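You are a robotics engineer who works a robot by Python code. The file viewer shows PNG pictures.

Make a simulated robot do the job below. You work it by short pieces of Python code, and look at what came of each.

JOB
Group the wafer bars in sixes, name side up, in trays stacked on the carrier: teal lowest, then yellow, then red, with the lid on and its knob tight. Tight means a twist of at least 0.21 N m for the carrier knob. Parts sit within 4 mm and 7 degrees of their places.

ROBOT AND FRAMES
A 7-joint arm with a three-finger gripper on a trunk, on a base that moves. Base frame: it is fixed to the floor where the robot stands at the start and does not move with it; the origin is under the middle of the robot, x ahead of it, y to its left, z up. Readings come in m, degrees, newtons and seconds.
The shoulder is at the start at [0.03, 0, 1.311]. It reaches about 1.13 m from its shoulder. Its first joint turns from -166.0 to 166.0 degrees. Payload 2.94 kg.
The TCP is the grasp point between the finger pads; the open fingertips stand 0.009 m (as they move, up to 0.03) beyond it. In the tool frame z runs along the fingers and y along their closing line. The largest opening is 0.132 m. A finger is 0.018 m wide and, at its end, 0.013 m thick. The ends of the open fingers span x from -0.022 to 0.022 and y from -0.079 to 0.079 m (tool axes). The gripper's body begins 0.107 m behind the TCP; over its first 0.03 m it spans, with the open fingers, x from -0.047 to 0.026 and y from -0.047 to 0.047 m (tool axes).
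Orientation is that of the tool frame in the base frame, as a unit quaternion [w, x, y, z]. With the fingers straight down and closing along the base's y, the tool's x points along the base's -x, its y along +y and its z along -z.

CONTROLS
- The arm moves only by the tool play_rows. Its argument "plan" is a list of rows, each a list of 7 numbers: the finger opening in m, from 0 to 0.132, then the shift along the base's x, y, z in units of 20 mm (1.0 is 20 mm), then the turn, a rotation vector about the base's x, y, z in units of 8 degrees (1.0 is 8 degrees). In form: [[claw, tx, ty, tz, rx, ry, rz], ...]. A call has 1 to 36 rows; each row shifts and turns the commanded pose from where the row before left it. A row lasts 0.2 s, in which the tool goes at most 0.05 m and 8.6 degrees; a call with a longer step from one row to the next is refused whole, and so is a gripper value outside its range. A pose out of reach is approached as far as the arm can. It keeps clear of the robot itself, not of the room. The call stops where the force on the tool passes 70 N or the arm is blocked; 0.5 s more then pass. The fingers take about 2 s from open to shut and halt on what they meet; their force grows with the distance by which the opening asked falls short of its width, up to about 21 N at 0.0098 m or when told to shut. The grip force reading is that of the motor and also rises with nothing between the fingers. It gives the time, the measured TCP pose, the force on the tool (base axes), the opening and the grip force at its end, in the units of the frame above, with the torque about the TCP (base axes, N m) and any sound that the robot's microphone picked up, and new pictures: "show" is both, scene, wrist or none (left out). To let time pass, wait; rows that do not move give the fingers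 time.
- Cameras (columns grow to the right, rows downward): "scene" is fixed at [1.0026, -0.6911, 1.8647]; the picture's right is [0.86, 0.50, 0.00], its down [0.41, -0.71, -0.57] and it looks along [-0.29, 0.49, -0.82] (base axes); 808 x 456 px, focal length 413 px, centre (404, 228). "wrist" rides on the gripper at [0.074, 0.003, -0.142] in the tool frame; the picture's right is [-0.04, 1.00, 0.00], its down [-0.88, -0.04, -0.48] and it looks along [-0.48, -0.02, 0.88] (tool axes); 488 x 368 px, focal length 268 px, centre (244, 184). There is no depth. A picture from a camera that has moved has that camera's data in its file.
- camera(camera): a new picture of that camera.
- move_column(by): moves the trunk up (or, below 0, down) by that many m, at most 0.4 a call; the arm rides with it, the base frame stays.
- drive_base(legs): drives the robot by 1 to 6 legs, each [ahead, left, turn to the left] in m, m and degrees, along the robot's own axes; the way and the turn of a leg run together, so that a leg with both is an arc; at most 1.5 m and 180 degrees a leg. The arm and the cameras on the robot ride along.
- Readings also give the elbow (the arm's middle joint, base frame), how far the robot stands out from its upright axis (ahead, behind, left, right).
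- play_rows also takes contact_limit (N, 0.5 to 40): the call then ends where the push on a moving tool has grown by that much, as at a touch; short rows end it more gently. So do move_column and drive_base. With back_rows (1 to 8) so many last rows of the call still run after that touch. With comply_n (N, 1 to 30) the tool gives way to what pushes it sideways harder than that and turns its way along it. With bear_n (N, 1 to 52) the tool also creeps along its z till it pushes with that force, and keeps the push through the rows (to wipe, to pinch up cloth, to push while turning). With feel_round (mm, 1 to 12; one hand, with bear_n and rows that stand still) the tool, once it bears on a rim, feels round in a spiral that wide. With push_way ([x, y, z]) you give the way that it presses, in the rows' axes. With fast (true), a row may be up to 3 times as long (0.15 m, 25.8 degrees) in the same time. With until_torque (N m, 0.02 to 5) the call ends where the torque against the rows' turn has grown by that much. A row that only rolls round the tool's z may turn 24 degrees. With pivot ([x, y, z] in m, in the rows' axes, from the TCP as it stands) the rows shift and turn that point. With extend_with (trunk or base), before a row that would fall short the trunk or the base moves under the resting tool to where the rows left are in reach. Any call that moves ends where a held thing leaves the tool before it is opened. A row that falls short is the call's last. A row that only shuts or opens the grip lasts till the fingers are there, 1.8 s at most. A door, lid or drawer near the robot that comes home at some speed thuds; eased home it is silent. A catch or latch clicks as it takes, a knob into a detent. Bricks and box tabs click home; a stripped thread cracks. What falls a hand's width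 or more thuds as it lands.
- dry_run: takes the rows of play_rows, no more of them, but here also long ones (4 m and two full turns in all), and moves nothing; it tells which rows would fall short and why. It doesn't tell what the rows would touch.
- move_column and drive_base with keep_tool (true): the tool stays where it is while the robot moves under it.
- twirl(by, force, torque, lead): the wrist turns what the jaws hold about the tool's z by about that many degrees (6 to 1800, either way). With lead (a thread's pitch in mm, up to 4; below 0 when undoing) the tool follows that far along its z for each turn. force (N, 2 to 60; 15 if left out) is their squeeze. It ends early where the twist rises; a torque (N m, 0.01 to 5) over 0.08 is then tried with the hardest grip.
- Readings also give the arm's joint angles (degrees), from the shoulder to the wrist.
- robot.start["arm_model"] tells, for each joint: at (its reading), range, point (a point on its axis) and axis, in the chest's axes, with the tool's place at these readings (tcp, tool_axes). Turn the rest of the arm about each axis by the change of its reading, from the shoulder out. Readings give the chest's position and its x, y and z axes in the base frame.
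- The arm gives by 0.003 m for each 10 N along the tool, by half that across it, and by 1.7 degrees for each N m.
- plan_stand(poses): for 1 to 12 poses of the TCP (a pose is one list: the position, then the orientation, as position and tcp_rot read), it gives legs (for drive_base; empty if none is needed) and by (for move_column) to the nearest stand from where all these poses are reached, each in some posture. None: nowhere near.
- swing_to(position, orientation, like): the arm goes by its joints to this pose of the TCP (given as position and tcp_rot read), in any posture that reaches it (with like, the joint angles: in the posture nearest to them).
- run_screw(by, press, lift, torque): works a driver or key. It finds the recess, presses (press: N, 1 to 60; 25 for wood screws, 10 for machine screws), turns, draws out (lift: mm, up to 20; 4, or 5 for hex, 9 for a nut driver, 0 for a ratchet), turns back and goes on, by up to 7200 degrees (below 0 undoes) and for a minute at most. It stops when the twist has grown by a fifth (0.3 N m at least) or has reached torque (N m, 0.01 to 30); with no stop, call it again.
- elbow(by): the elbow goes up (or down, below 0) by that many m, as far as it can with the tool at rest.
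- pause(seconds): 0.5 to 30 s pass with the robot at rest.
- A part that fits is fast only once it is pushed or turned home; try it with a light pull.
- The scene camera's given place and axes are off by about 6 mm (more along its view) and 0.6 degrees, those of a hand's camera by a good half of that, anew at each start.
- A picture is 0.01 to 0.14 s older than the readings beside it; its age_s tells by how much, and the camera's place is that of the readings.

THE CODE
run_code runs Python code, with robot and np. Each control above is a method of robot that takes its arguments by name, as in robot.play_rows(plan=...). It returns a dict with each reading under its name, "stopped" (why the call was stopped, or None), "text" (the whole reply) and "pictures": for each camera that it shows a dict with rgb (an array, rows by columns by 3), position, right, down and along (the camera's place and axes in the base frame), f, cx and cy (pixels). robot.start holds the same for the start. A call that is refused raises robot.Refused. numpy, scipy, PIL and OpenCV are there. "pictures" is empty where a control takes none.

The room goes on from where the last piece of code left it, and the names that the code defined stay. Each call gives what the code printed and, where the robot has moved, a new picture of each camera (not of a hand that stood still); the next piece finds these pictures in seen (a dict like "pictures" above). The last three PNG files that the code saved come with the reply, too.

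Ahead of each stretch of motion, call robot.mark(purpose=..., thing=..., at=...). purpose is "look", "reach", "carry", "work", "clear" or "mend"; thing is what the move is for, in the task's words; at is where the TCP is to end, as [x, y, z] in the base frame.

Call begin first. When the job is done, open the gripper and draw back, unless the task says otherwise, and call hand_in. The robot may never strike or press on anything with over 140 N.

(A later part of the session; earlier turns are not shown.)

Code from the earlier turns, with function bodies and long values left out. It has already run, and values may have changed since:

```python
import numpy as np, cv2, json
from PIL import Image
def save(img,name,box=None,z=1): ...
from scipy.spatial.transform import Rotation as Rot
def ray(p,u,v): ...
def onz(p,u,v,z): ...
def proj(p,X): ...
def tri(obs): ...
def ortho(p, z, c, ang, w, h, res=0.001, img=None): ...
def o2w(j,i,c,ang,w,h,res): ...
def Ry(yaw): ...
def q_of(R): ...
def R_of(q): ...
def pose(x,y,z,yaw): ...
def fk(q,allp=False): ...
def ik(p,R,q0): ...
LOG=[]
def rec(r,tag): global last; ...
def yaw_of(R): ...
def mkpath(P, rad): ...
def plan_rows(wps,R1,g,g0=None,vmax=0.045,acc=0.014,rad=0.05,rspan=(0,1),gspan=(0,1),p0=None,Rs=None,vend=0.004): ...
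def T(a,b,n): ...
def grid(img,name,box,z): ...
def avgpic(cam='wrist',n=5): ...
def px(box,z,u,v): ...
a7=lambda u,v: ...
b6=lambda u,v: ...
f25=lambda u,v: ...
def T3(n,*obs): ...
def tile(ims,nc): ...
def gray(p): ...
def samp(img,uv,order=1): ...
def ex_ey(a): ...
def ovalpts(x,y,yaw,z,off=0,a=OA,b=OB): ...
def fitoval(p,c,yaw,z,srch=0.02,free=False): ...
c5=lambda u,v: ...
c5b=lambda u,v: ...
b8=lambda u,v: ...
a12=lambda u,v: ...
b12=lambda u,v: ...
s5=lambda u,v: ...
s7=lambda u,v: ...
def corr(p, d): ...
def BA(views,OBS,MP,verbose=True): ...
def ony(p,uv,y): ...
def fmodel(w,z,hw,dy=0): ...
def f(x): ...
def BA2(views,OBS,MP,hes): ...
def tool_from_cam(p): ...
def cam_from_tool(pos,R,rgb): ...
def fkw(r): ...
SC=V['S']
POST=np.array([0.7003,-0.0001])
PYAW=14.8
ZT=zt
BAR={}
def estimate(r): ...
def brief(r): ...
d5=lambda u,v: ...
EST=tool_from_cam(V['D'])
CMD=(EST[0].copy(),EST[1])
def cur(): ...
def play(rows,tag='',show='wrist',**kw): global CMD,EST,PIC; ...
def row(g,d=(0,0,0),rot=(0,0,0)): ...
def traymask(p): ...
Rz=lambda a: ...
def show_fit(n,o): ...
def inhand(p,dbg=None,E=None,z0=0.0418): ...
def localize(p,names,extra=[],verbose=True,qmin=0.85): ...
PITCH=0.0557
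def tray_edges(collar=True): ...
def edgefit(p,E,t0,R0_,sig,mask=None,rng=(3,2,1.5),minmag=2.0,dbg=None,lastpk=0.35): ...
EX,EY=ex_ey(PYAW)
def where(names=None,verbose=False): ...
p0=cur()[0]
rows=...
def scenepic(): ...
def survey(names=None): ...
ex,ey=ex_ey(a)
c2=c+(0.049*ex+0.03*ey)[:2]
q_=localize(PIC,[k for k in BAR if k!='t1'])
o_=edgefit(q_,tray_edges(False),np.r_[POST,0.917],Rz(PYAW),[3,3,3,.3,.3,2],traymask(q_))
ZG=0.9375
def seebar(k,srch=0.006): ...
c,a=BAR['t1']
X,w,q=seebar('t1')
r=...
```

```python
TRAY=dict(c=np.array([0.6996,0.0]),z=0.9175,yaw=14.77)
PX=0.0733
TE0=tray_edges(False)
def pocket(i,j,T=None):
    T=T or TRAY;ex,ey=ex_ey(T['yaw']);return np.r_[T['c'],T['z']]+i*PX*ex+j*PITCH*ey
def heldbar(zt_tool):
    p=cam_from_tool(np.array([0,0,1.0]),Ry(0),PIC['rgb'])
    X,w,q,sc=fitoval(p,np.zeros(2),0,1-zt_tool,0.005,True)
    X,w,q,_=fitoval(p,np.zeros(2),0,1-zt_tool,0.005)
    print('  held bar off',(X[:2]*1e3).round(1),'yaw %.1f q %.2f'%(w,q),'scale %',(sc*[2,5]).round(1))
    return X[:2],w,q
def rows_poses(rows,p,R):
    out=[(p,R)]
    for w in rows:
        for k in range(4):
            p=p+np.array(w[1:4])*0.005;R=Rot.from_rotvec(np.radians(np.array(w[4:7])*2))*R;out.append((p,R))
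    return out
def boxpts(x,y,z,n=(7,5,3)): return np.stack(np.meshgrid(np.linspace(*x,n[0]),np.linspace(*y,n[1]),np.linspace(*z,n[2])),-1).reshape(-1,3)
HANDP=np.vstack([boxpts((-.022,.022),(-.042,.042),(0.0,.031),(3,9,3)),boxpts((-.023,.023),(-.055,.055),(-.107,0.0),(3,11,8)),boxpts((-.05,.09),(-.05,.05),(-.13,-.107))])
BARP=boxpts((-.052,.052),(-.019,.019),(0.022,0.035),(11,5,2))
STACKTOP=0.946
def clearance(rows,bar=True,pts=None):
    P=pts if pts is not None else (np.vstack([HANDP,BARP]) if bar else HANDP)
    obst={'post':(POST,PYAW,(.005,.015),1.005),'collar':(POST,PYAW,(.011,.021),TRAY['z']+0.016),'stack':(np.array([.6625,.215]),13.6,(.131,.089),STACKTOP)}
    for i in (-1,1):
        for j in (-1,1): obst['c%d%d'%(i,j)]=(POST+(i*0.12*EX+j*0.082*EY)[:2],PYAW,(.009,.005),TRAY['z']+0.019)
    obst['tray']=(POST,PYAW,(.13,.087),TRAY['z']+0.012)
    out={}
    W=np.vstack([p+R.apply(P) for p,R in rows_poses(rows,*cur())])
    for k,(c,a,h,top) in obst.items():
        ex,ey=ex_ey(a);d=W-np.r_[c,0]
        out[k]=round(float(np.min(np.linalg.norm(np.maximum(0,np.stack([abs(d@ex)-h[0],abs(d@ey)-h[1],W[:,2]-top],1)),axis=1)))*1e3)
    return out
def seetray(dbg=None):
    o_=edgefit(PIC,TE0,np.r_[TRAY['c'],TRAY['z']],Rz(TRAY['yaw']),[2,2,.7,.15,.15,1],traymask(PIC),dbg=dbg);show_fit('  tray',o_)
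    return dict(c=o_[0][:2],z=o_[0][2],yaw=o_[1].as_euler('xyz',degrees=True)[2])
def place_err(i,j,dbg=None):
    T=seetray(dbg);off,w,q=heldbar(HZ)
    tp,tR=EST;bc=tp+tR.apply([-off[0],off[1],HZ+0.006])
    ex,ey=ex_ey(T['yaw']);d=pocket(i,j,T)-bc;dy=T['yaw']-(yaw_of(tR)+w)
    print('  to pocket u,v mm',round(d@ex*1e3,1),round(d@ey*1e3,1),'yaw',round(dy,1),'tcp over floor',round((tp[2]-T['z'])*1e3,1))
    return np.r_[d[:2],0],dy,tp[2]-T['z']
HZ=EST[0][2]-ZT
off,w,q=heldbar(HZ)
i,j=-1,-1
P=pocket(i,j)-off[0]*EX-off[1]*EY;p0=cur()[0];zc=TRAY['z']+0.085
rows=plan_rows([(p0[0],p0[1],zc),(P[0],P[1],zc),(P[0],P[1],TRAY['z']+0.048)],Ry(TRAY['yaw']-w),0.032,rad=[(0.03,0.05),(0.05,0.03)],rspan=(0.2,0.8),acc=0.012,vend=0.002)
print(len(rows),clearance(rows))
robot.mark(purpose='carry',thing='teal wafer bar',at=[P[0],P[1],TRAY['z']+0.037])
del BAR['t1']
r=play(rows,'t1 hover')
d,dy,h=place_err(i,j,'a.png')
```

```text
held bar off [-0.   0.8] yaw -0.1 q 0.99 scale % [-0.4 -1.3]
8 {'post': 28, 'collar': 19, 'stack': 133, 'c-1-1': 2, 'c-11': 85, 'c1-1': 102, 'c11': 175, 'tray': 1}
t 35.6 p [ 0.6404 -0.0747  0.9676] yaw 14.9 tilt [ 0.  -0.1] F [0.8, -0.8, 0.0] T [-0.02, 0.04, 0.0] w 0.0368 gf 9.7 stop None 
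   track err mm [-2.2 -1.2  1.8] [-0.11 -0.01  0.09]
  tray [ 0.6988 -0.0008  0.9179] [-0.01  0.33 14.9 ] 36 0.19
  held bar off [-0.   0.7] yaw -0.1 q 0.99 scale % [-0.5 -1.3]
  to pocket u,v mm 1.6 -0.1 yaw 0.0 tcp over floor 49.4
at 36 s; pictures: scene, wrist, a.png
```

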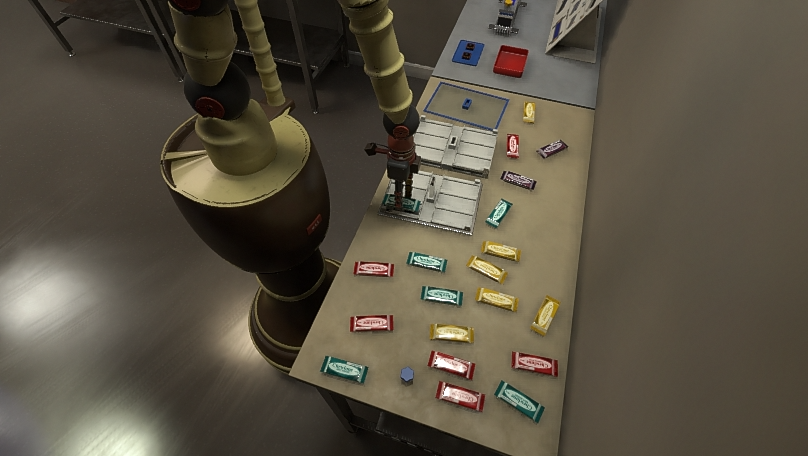

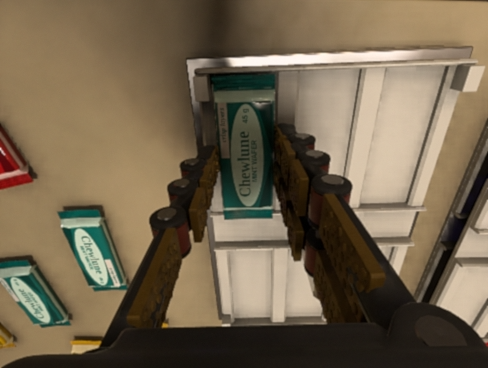

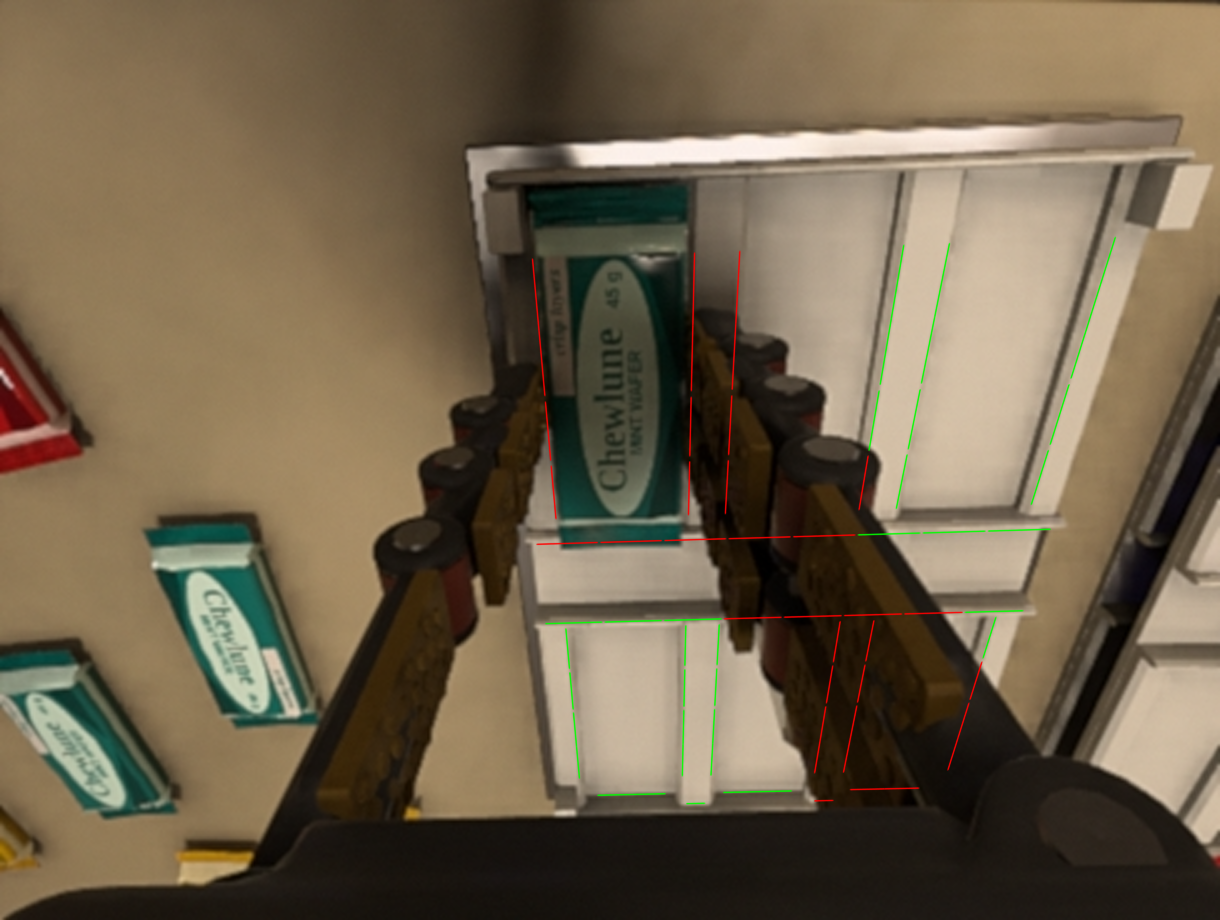

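```python
def lower(d,dy,h,tag,g=0.032):
    dz=0.0365-h;n=max(3,int(np.ceil(-dz/0.0048)))
    rows=[row(g,np.array(d)*(0.7 if k==0 else 0.3 if k==1 else 0)+[0,0,dz/n],(0,0,dy if k==0 else 0)) for k in range(n)]
    return play(rows,tag,contact_limit=3)
r=lower(d,dy,h,'t1 low')
d,dy,h=place_err(i,j)
if h<0.0385 and np.linalg.norm(d)<0.002:
    robot.mark(purpose='clear',thing='teal wafer bar',at=[P[0],P[1],1.0])
    r=play([row(0.044),row(0.044)],'t1 rel')
    T=seetray();X,w,q,sc=fitoval(PIC,P,T['yaw'],T['z']+0.0118,0.005,True);print((X-pocket(i,j,T))@EX*1e3,(X-pocket(i,j,T))@EY*1e3,w,q,sc)
save(PIC['rgb'],'a.png',None,2.5)
```

```text
t 36.5 p [ 0.6437 -0.0727  0.9532] yaw 14.8 tilt [ 0.  -0.1] F [-0.3, 0.0, -1.2] T [-0.05, 0.01, 0.0] w 0.0368 gf 10.1 stop None 
   track err mm [-0.3  0.5 -0. ] [-0.04  0.02 -0.05]
  tray [ 0.6996 -0.0003  0.9174] [-0.03  0.02 14.74] 33 0.14
  held bar off [-0.   0.8] yaw -0.1 q 0.99 scale % [-0.5 -1.3]
  to pocket u,v mm -0.8 -0.4 yaw -0.0 tcp over floor 35.7
t 37.7 p [ 0.6435 -0.0723  0.9528] yaw 14.9 tilt [ 0.  -0.1] F [0.3, -0.2, 1.0] T [0.01, 0.0, 0.0] w 0.0434 gf 0.1 stop None {'mean force': [0.11, 0.04, 0.23]}
   track err mm [-0.4  0.7 -0.4] [-0.05  0.04  0.05]
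  tray [ 0.6994 -0.0002  0.9173] [-0.02  0.01 14.77] 34 0.15
1.3906265017402848 0.7959028344003362 14.769893257796575 0.9861111111111112 [-0.00388874 -0.13437475]
at 38 s; pictures: scene, wrist, a.png
```

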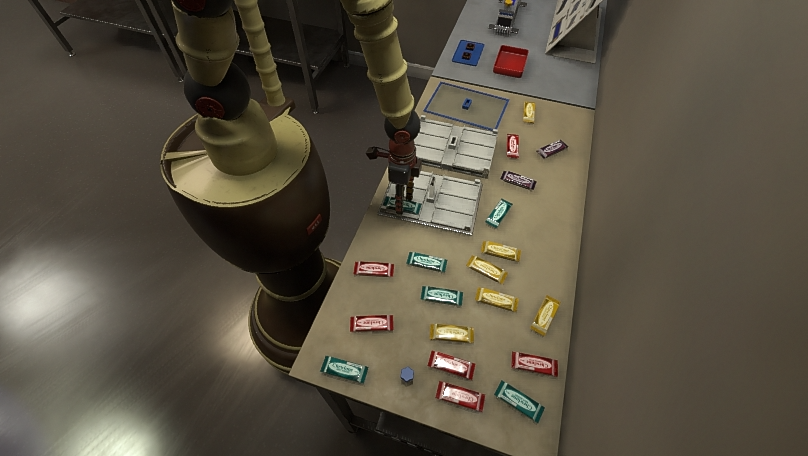

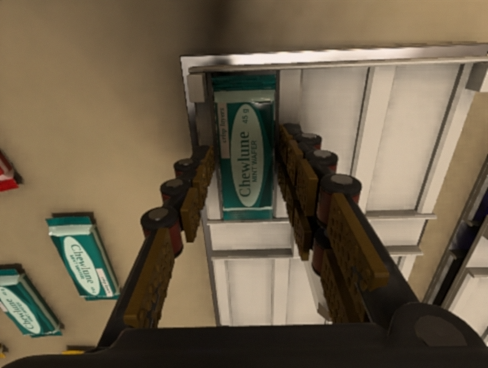

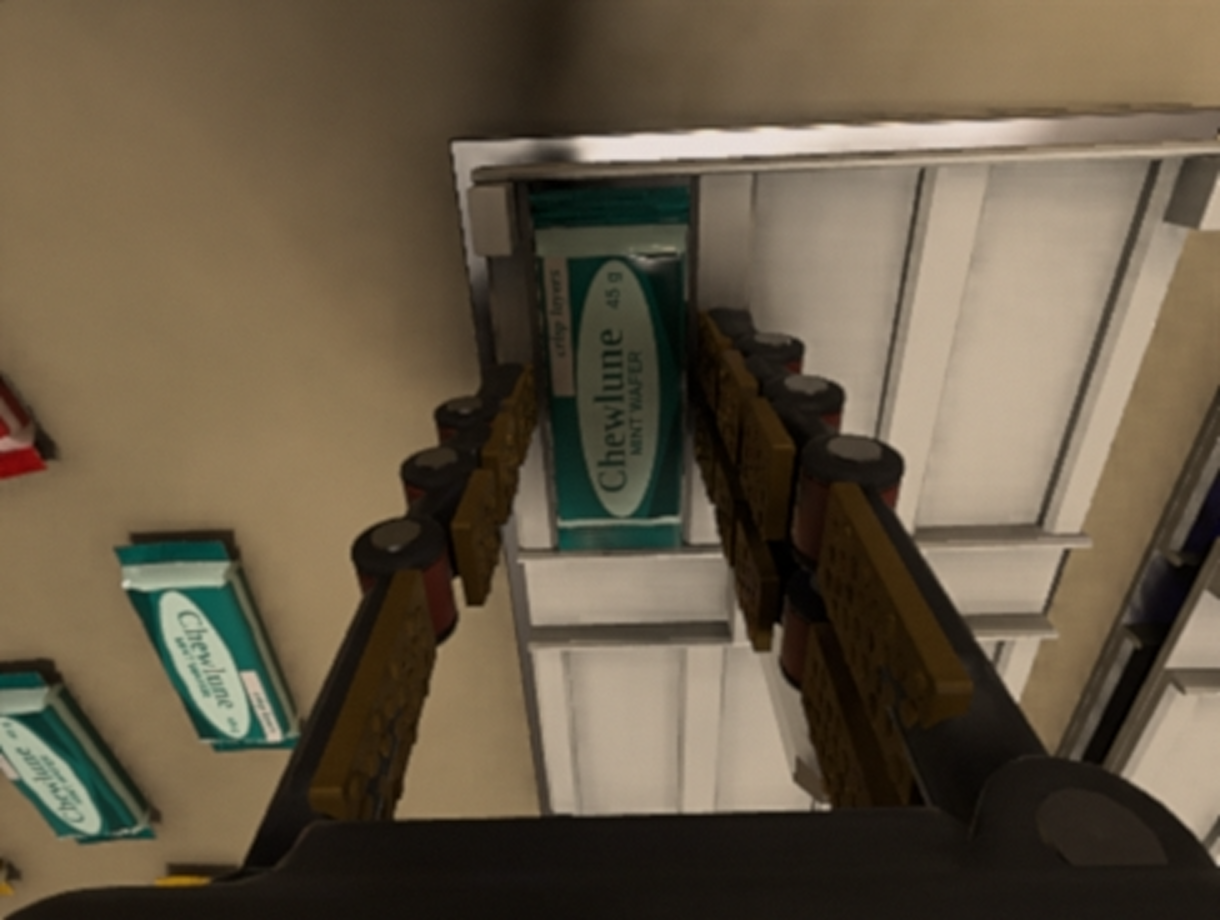

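```python
pp,_=avgpic();PIC['rgb']=pp['rgb'];PIC.pop('_g',None)
def gam(im,g=0.6): return (255*(im/255.)**g).astype(np.uint8)
ims=[]
for p_ in (LOG[-2]['cam'],PIC):
    im=gam(ortho(p_,T['z']+0.0068,pocket(-1,-0.5,T),T['yaw'],0.1,0.14,0.000125))
    for mm in range(-65,66,5):
        jj=int(560-mm*8);cv2.line(im,(290,jj),(310,jj),(255,0,0),1);cv2.putText(im,str(mm),(315,jj+4),0,.4,(255,0,0))
    ims.append(im)
Image.fromarray(np.hstack(ims)).save('a.png')
print((PIC['position']-pocket(-1,-1,T))@EX,PIC['position'][2]-T['z'])
```

```text
-0.06964681240167753 0.17619650356121974
at 38 s; pictures: a.png
```

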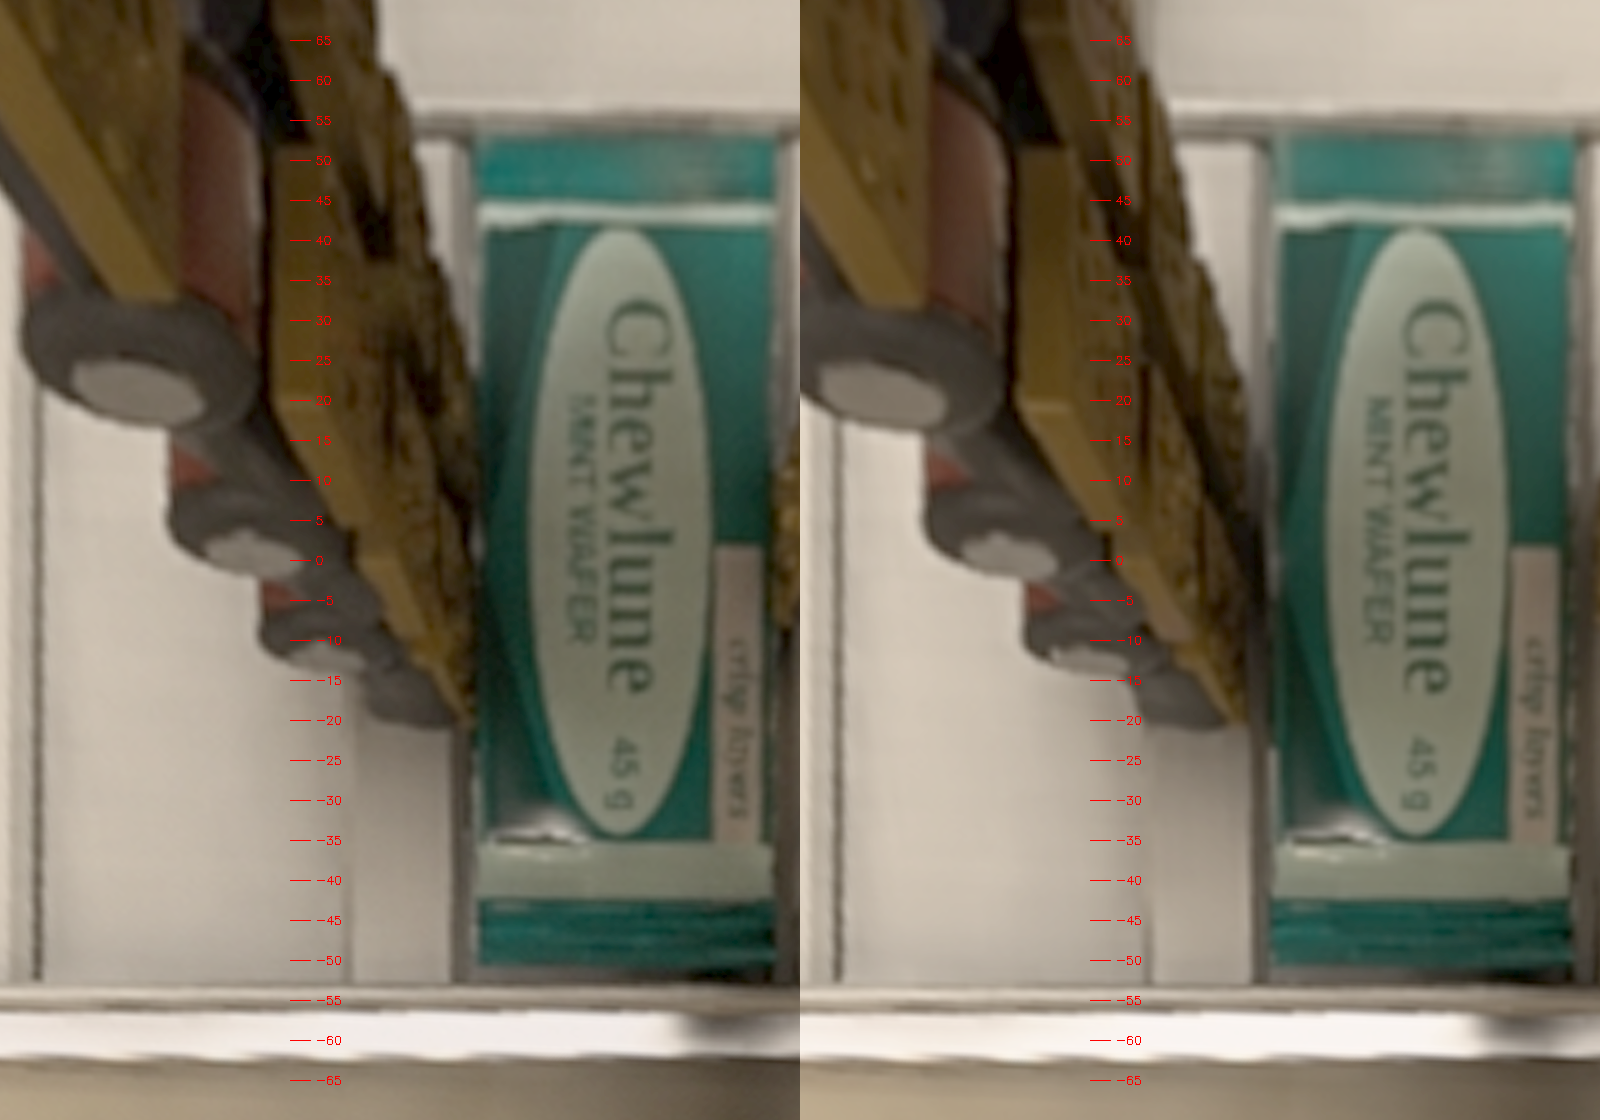

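```python
def uv_of(p): d=np.r_[p[:2]-POST,0];return np.array([d@EX,d@EY])
def xy_of(u,v): return POST+(u*EX+v*EY)[:2]
def route(p1,R1,g,bar,zc=None,g0=None,rspan=(0.15,0.8),need=0.015,up=0.028,down=0.028):
    p0=cur()[0];zc=zc or TRAY['z']+0.095
    a,b=uv_of(p0),uv_of(p1);best=None
    cands=[None]
    for (m,o) in ((a,b),(b,a)):
        if abs(m[0])<0.1 and abs(m[1])<0.08:
            for dv in (0.06,0.09,0.12):
                for du in (0,0.01,0.025): cands.append(xy_of(m[0]+np.sign(m[0])*du,np.sign(o[1])*dv))
    for via in cands:
        w=[(p0[0],p0[1],zc)]+([] if via is None else [(via[0],via[1],zc)])+[(p1[0],p1[1],zc),p1]
        rad=[(min(up+0.012,zc-p0[2]-0.025),0.07)]+([] if via is None else [(0.08,0.08)])+[(0.07,min(down+0.02,zc-p1[2]-0.012))]
        rows=plan_rows(w,R1,g,g0=g0,gspan=(0.15,1),rad=rad,rspan=rspan,acc=0.009,vend=0.0015)
        cl=clearance(rows,bar);L=sum(np.linalg.norm(x[1:4]) for x in rows)
        sc=L+max(0,need*1e3-cl['post'])*10
        if best is None or sc<best[0]: best=(sc,rows,cl,via)
    cl=best[2];print('  route',len(best[1]),'rows via',None if best[3] is None else uv_of(best[3]).round(3),{k:v for k,v in cl.items() if v<30})
    assert cl['post']>=need*1e3-3
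    dr=robot.dry_run(plan=best[1])['text']
    assert dr.startswith('every row is in reach'),dr
    return best[1]
NAME={'t':'teal wafer bar','y':'yellow wafer bar','r':'red wafer bar'}
PLACED={}
def check_placed(p=None):
    p=p or PIC
    try: T=seetray()
    except Exception as e: T=TRAY
    for (i,j) in PLACED:
        P=pocket(i,j,T);X,w,q,_=fitoval(p,P,T['yaw'],T['z']+0.0125,0.004)
        if q>0.7: print('   pocket',i,j,'du dv',round((X-P)@EX*1e3,1),round((X-P)@EY*1e3,1),'dyaw',round(w-T['yaw'],1),'q',round(q,2))
def reach(k):
    c,a=BAR[k]
    robot.mark(purpose='reach',thing=NAME[k[0]],at=[c[0],c[1],ZG])
    r=play(route(np.r_[c,0.956],Ry(a),0.052,False,g0=0.044,need=0.02),k+' pre')
    return seebar(k)
PLACED[(-1,-1)]='t1'
X,w,q=reach('t2');check_placed()
save(PIC['rgb'],'a.png',None,2.5)
```

```text
route 12 rows via None {'post': 29, 'c-1-1': 16, 'tray': 0}
t 40.4 p [ 0.7897 -0.1923  0.955 ] yaw 15.5 tilt [0.2 0. ] F [-0.2, -0.5, -0.4] T [-0.01, 0.01, 0.01] w 0.0516 gf 0.0 stop None 
   track err mm [ 1.4  1.5 -1.2] [ 0.11 -0.19  0.17]
  bar t2 [ 0.7886 -0.1926  0.9143] 15.7 q 0.92 in tool [ 1.4  0.  40.5] dyaw 0.2
  tray [0.7011 0.0005 0.9165] [ 0.13  0.38 14.95] 10 0.29
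at 40 s; pictures: scene, wrist, a.png
```

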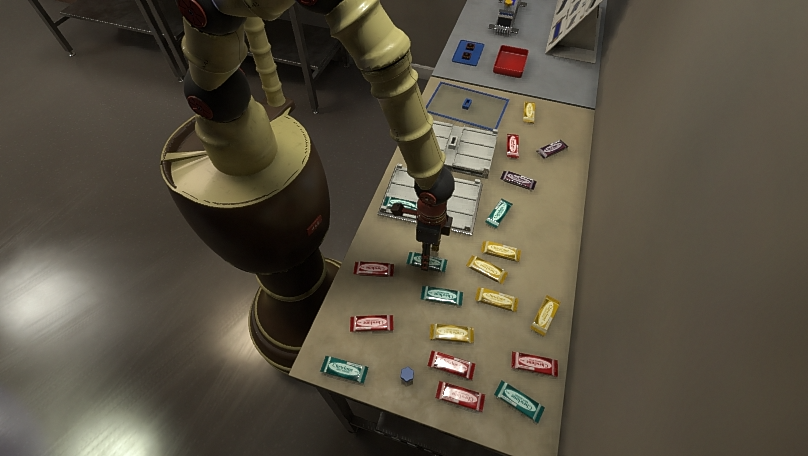

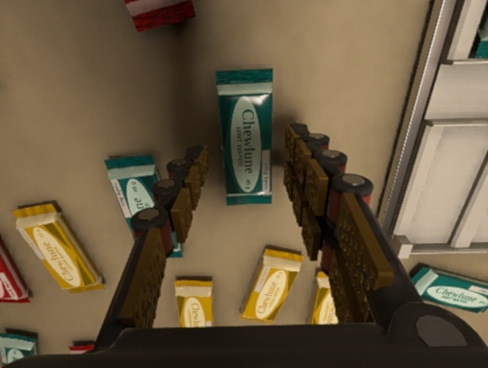

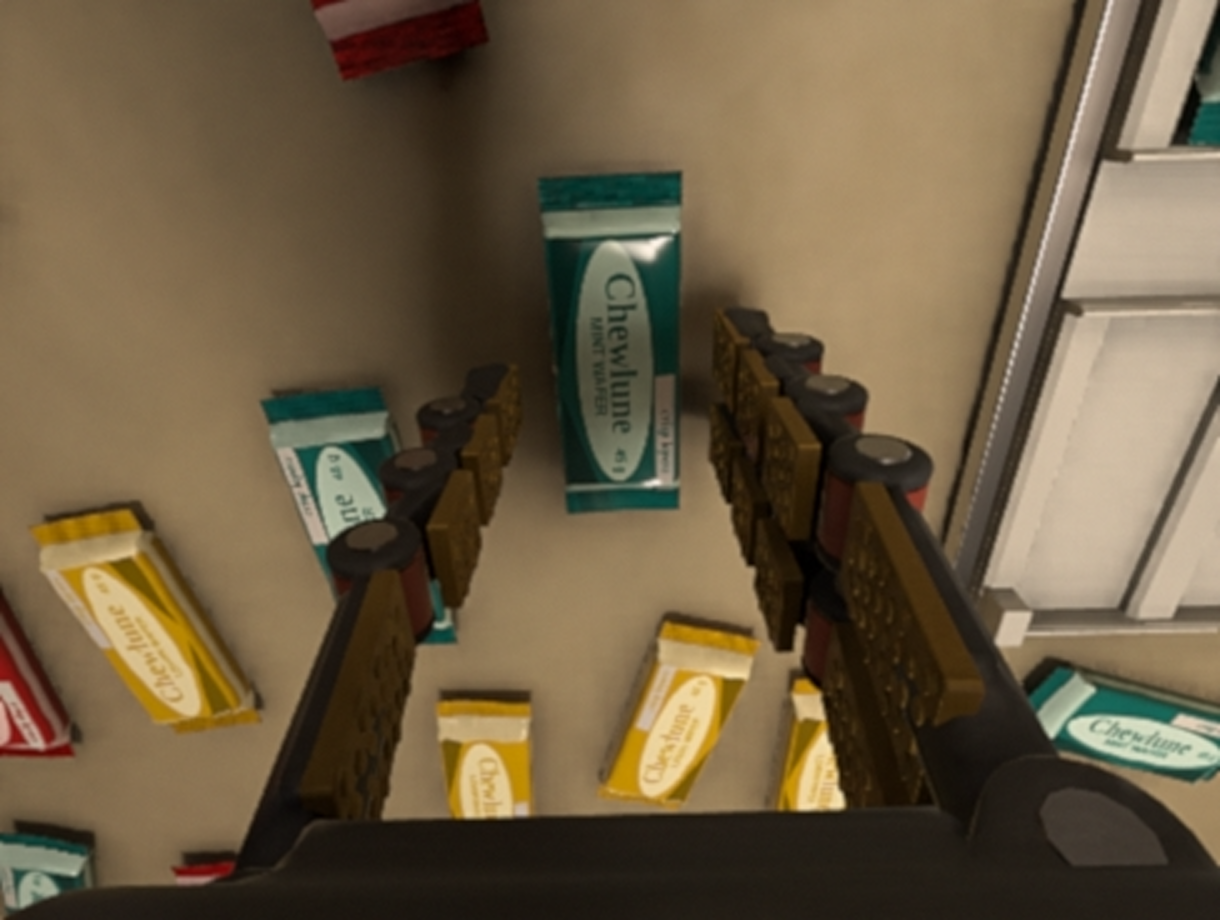

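```python
ZG=0.938
def resid():
    e=EST[0]-CMD[0];return 0.7*e
def grab(k,X,w):
    global HZ
    d=np.r_[X[:2],ZG]-EST[0]+resid();dz=d[2];d[2]=0;dy=w-yaw_of(EST[1]);dy=(dy+90)%180-90
    assert np.linalg.norm(d)<0.006 and abs(dy)<5
    g=0.052
    r=play([row(g,d*.6+[0,0,dz*0.2],(0,0,dy)),row(g,d*.4+[0,0,dz*0.35]),row(g,(0,0,dz*0.3)),row(g,(0,0,dz*0.15))],k+' down',contact_limit=4)
    X,w,q=seebar(k)
    assert not r['stopped'] and q>0.8 and np.linalg.norm(X[:2]-EST[0][:2])<0.004
    r=play([row(0.032),row(0.032)],k+' grip')
    assert 0.034<r['grip_width']<0.039 and r['grip_force']>5
    HZ=0.5*(EST[0][2]+CMD[0][2])-ZT
def carry(k,i,j,flip=0):
    off,w,q=heldbar(HZ);assert q>0.8
    ex,ey=ex_ey(TRAY['yaw']+flip)
    P=pocket(i,j)-off[0]*ex-off[1]*ey
    rows=route(np.r_[P[:2],TRAY['z']+(0.050 if j==0 else 0.057)],Ry(TRAY['yaw']+flip-w),0.032,True)
    robot.mark(purpose='carry',thing=NAME[k[0]],at=[P[0],P[1],TRAY['z']+0.037])
    BAR.pop(k,None)
    r=play(rows,k+' hover');assert not r['stopped'] and r['grip_width']>0.034
def setdown(k,i,j):
    d,dy,h=place_err(i,j,'b.png');dy=(dy+90)%180-90
    assert np.linalg.norm(d)<0.006 and abs(dy)<3
    e=resid();r=lower(d+np.r_[e[:2],0],dy,h-e[2],k+' low')
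    d,dy,h=place_err(i,j);dy=(dy+90)%180-90
    assert h<0.0395 and np.linalg.norm(d)<0.003
    pre=[]
    if abs(d@EX)>0.0008 or abs(d@EY)>0.001 or h>0.0378:
        r=play([row(0.032,d*0.9+[0,0,min(0,0.0368-h)])],k+' trim',contact_limit=3);d,dy,h=place_err(i,j)
    robot.mark(purpose='clear',thing=NAME[k[0]],at=[EST[0][0],EST[0][1],TRAY['z']+0.08])
    r=play([row(0.044),row(0.044)],k+' rel');PLACED[(i,j)]=k
    check_placed();save(PIC['rgb'],'a.png',None,2.5)
grab('t2',X,w);carry('t2',-1,0);setdown('t2',-1,0)
```

```text
t 41.6 p [ 0.7881 -0.1931  0.9378] yaw 15.5 tilt [0.2 0. ] F [-0.1, -0.1, -0.3] T [-0.01, -0.02, 0.01] w 0.0516 gf 0.2 stop None 
   track err mm [ 0.  -0.3 -0.5] [ 0.04 -0.19 -0.05]
  bar t2 [ 0.7877 -0.192   0.9143] 15.8 q 0.97 in tool [ 0.3  1.3 23.5] dyaw 0.2
t 42.8 p [ 0.7883 -0.1927  0.9383] yaw 15.5 tilt [ 0.1 -0.1] F [0.2, -0.4, 1.0] T [0.03, 0.02, 0.01] w 0.0369 gf 10.8 stop None {'mean force': [0.19, -0.16, 0.34]}
   track err mm [0.4 0.2 0. ] [-0.01 -0.05 -0.01]
  held bar off [-1.1 -0.7] yaw -0.4 q 0.96 scale % [-0.2 -2.1]
  route 13 rows via [-0.073 -0.09 ] {'post': 16, 'collar': 10, 'tray': 3}
t 45.9 p [ 0.6292 -0.017   0.9678] yaw 15.5 tilt [-0.1 -0.1] F [-0.4, 0.8, -0.1] T [0.01, -0.05, 0.02] w 0.0369 gf 10.7 stop None 
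   track err mm [-0.3  0.5  0.3] [0.   0.13 0.36]
  tray [0.6991 0.0002 0.917 ] [-0.06  0.36 14.75] 30 0.32
  held bar off [-1.1 -0.7] yaw -0.4 q 0.92 scale % [-0.2 -2.1]
  to pocket u,v mm -0.2 -0.2 yaw -0.4 tcp over floor 50.9
t 47.0 p [ 0.6301 -0.0175  0.9536] yaw 15.1 tilt [-0.   0.1] F [-0.6, -0.3, -0.5] T [0.0, -0.02, -0.01] w 0.0369 gf 10.3 stop None 
   track err mm [ 0.7 -0.3  0.4] [0.08 0.05 0.09]
  tray [0.7    0.0004 0.9167] [ 0.02 -0.06 14.72] 24 0.28
  held bar off [-1.1 -0.7] yaw -0.4 q 0.93 scale % [-0.2 -2.2]
  to pocket u,v mm 0.3 0.5 yaw 0.1 tcp over floor 37.1
t 47.9 p [ 0.6298 -0.0179  0.9534] yaw 15.1 tilt [-0.1 -0. ] F [0.4, 0.3, 0.1] T [-0.01, -0.02, 0.03] w 0.0438 gf 0.1 stop None {'mean force': [-0.23, -0.1, 0.09]}
   track err mm [ 0.2 -0.6  0.1] [-0.03  0.1   0.07]
  tray [0.6998 0.0003 0.9167] [-0.02 -0.07 14.7 ] 25 0.38
   pocket -1 0 du dv 0.1 -0.1 dyaw -0.0 q 0.93
at 48 s; pictures: scene, wrist, b.png, a.png
```

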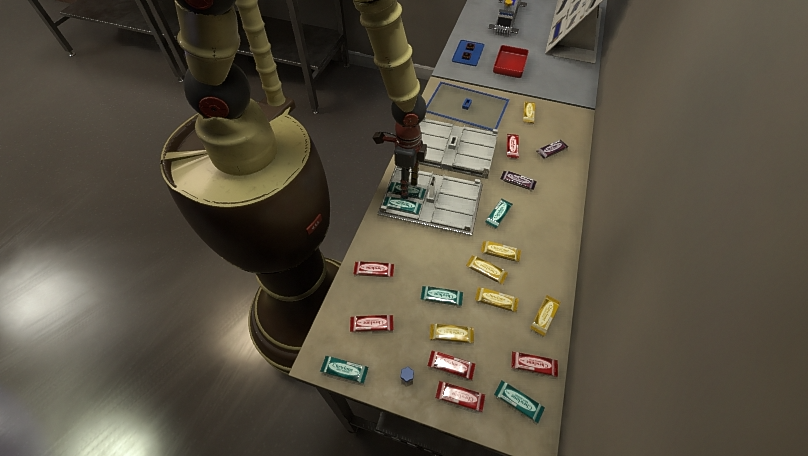

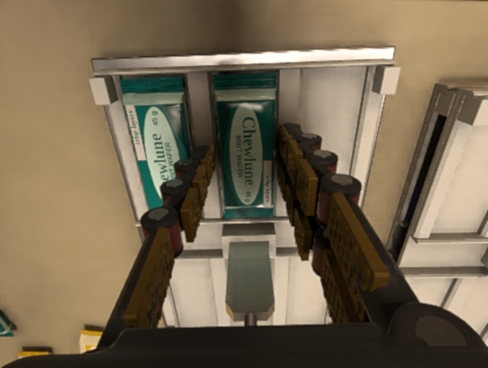

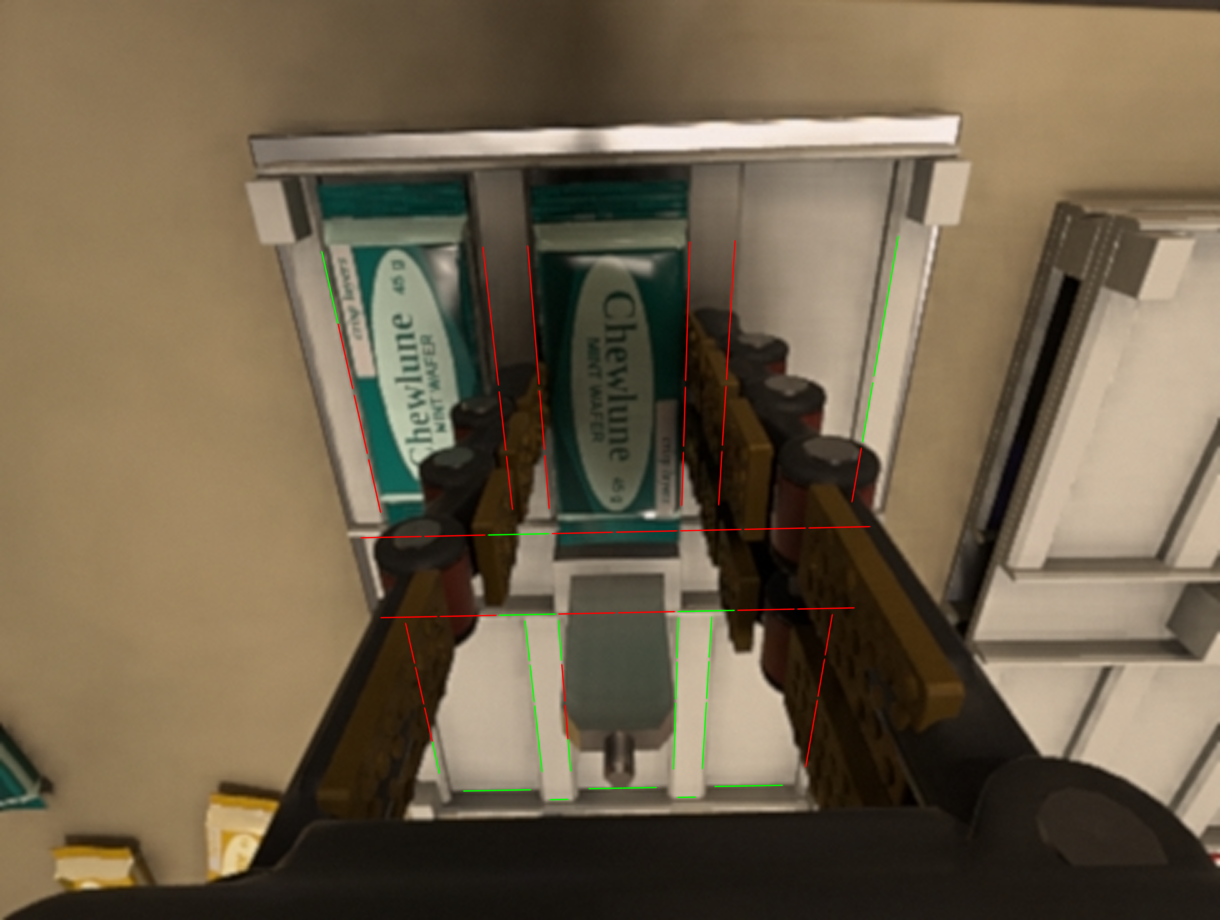

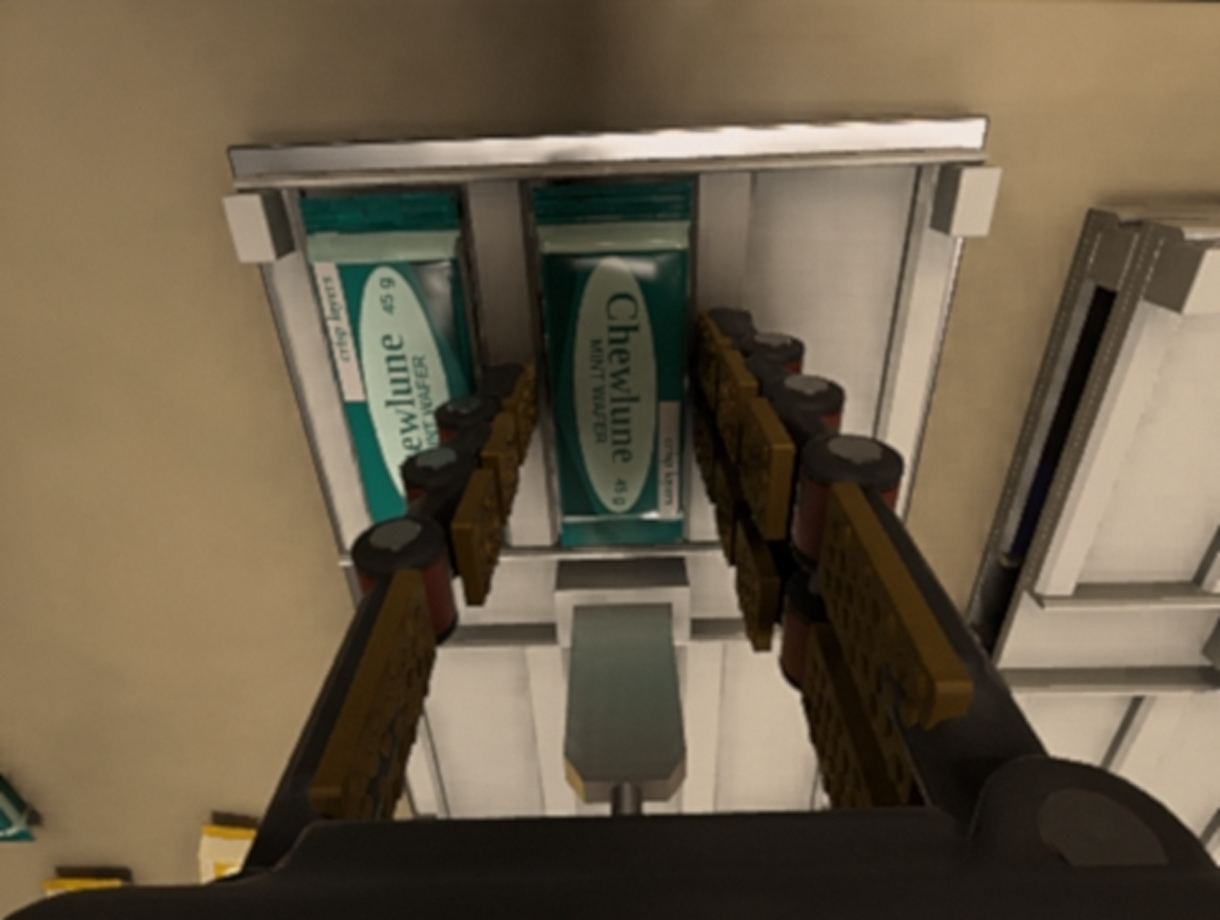

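```python
for y0 in range(-72,72,18):
    TE0.append((np.array([-126.8,y0,8])*1e-3,np.array([-126.8,y0+17,8])*1e-3,np.array([-1.,0,0])))
o_=edgefit(PIC,TE0,np.r_[TRAY['c'],TRAY['z']],Rz(TRAY['yaw']),[2,2,.7,.15,.15,1],traymask(PIC));show_fit('',o_);print(o_[4])
TRAY['z']=0.9171
def do(k,i,j):
    X,w,q=reach(k);assert q>0.8
    grab(k,X,w);carry(k,i,j);setdown(k,i,j)
survey(['t5','t3','t4','t6'])
do('t5',-1,1)
```

```text
[0.6992 0.0001 0.9171] [-0.04 -0.13 14.76] 29 0.39
[(0, 0.1), (11, 0.07), (17, 0.07), (20, 0.37), (23, 0.07), (24, 1.31), (25, -0.11), (27, -0.01), (28, -0.29), (30, -0.49), (31, -0.11), (33, 1.09), (34, -0.19), (37, -0.01), (38, 0.02), (39, -0.51), (40, -0.28), (43, -0.22), (44, 0.12), (45, -0.12), (46, -0.28), (51, -0.32), (52, 0.02), (53, -0.42), (59, -0.32), (74, -0.19), (77, -0.1), (78, -0.1), (79, -0.0)]
t5 [-0.1 -0.2] 0.2 0.97 | t3 [ 0.  -0.1] 0.0 0.85 | t4 [ 0.5 -0.2] -1.0 0.97 | t6 [ 0.2 -0. ] 0.2 0.96 | 
  route 19 rows via None {'tray': 0}
t 52.8 p [ 0.757  -0.5341  0.9572] yaw 15.1 tilt [0.1 0.2] F [-0.3, 0.4, 0.2] T [0.02, 0.01, 0.02] w 0.0517 gf 0.1 stop None 
   track err mm [-0.4 -1.   1.1] [ 0.23  0.01 -0.1 ]
  bar t5 [ 0.7581 -0.5324  0.9143] 15.2 q 0.99 in tool [-1.4  1.7 42.9] dyaw 0.2
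t 54.0 p [ 0.7575 -0.5324  0.9385] yaw 14.8 tilt [-0.3  0.3] F [0.2, -0.2, -0.2] T [-0.02, 0.01, -0.02] w 0.0517 gf 0.1 stop None 
   track err mm [-0.6 -0.4  0.4] [ 0.2   0.18 -0.36]
  bar t5 [ 0.7579 -0.5322  0.9143] 15.2 q 0.97 in tool [-0.4  0.2 23.8] dyaw 0.3
t 55.1 p [ 0.76   -0.5321  0.9389] yaw 14.8 tilt [-0.3  0.3] F [0.5, -0.1, -1.0] T [0.01, 0.0, -0.02] w 0.0371 gf 10.3 stop None {'mean force': [0.09, 0.18, 0.18]}
   track err mm [ 1.5 -0.1  0.9] [ 0.24  0.19 -0.23]
  held bar off [-0.1 -0.7] yaw -0.3 q 1.00 scale % [ 0.1 -1.5]
  route 21 rows via None {'post': 17, 'collar': 21, 'c-11': 3, 'tray': 10}
t 60.5 p [0.6141 0.0347 0.9739] yaw 15.1 tilt [-0.   0.1] F [-0.8, -1.0, -1.3] T [0.02, 0.0, -0.01] w 0.0371 gf 10.5 stop None 
   track err mm [-0.2 -1.3 -0.2] [0.1  0.02 0.04]
  tray [ 0.6985 -0.0007  0.9179] [-0.19  0.53 14.75] 37 0.27
  held bar off [-0.1 -0.7] yaw -0.3 q 0.93 scale % [ 0.3 -1.7]
  to pocket u,v mm -0.8 0.8 yaw -0.1 tcp over floor 56.0
t 61.9 p [0.6126 0.0373 0.956 ] yaw 15.1 tilt [0. 0.] F [0.3, 0.1, -0.5] T [-0.01, -0.01, 0.02] w 0.0371 gf 10.4 stop None 
   track err mm [-0.4  1.6  1. ] [-0.01  0.01  0.1 ]
  tray [0.699  0.0008 0.9187] [-0.02 -0.24 14.74] 31 0.38
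  held bar off [-0.1 -0.7] yaw -0.3 q 0.94 scale % [ 0.4 -1.7]
  to pocket u,v mm 0.8 -0.5 yaw -0.1 tcp over floor 36.8
t 63.1 p [0.614  0.0353 0.9555] yaw 15.1 tilt [-0.1 -0. ] F [0.0, 0.2, 0.1] T [-0.02, -0.02, 0.01] w 0.0436 gf 0.0 stop None {'mean force': [-0.21, 0.09, -0.01]}
   track err mm [ 0.7 -0.4  1.3] [-0.05  0.02  0.02]
  tray [ 0.6988 -0.0007  0.9195] [-0.01  0.32 14.86] 32 0.27
   pocket -1 -1 du dv 1.3 0.7 dyaw -0.2 q 1.0
   pocket -1 1 du dv 0.3 0.4 dyaw -0.0 q 0.93
at 63 s; pictures: scene, wrist, b.png, a.png
```

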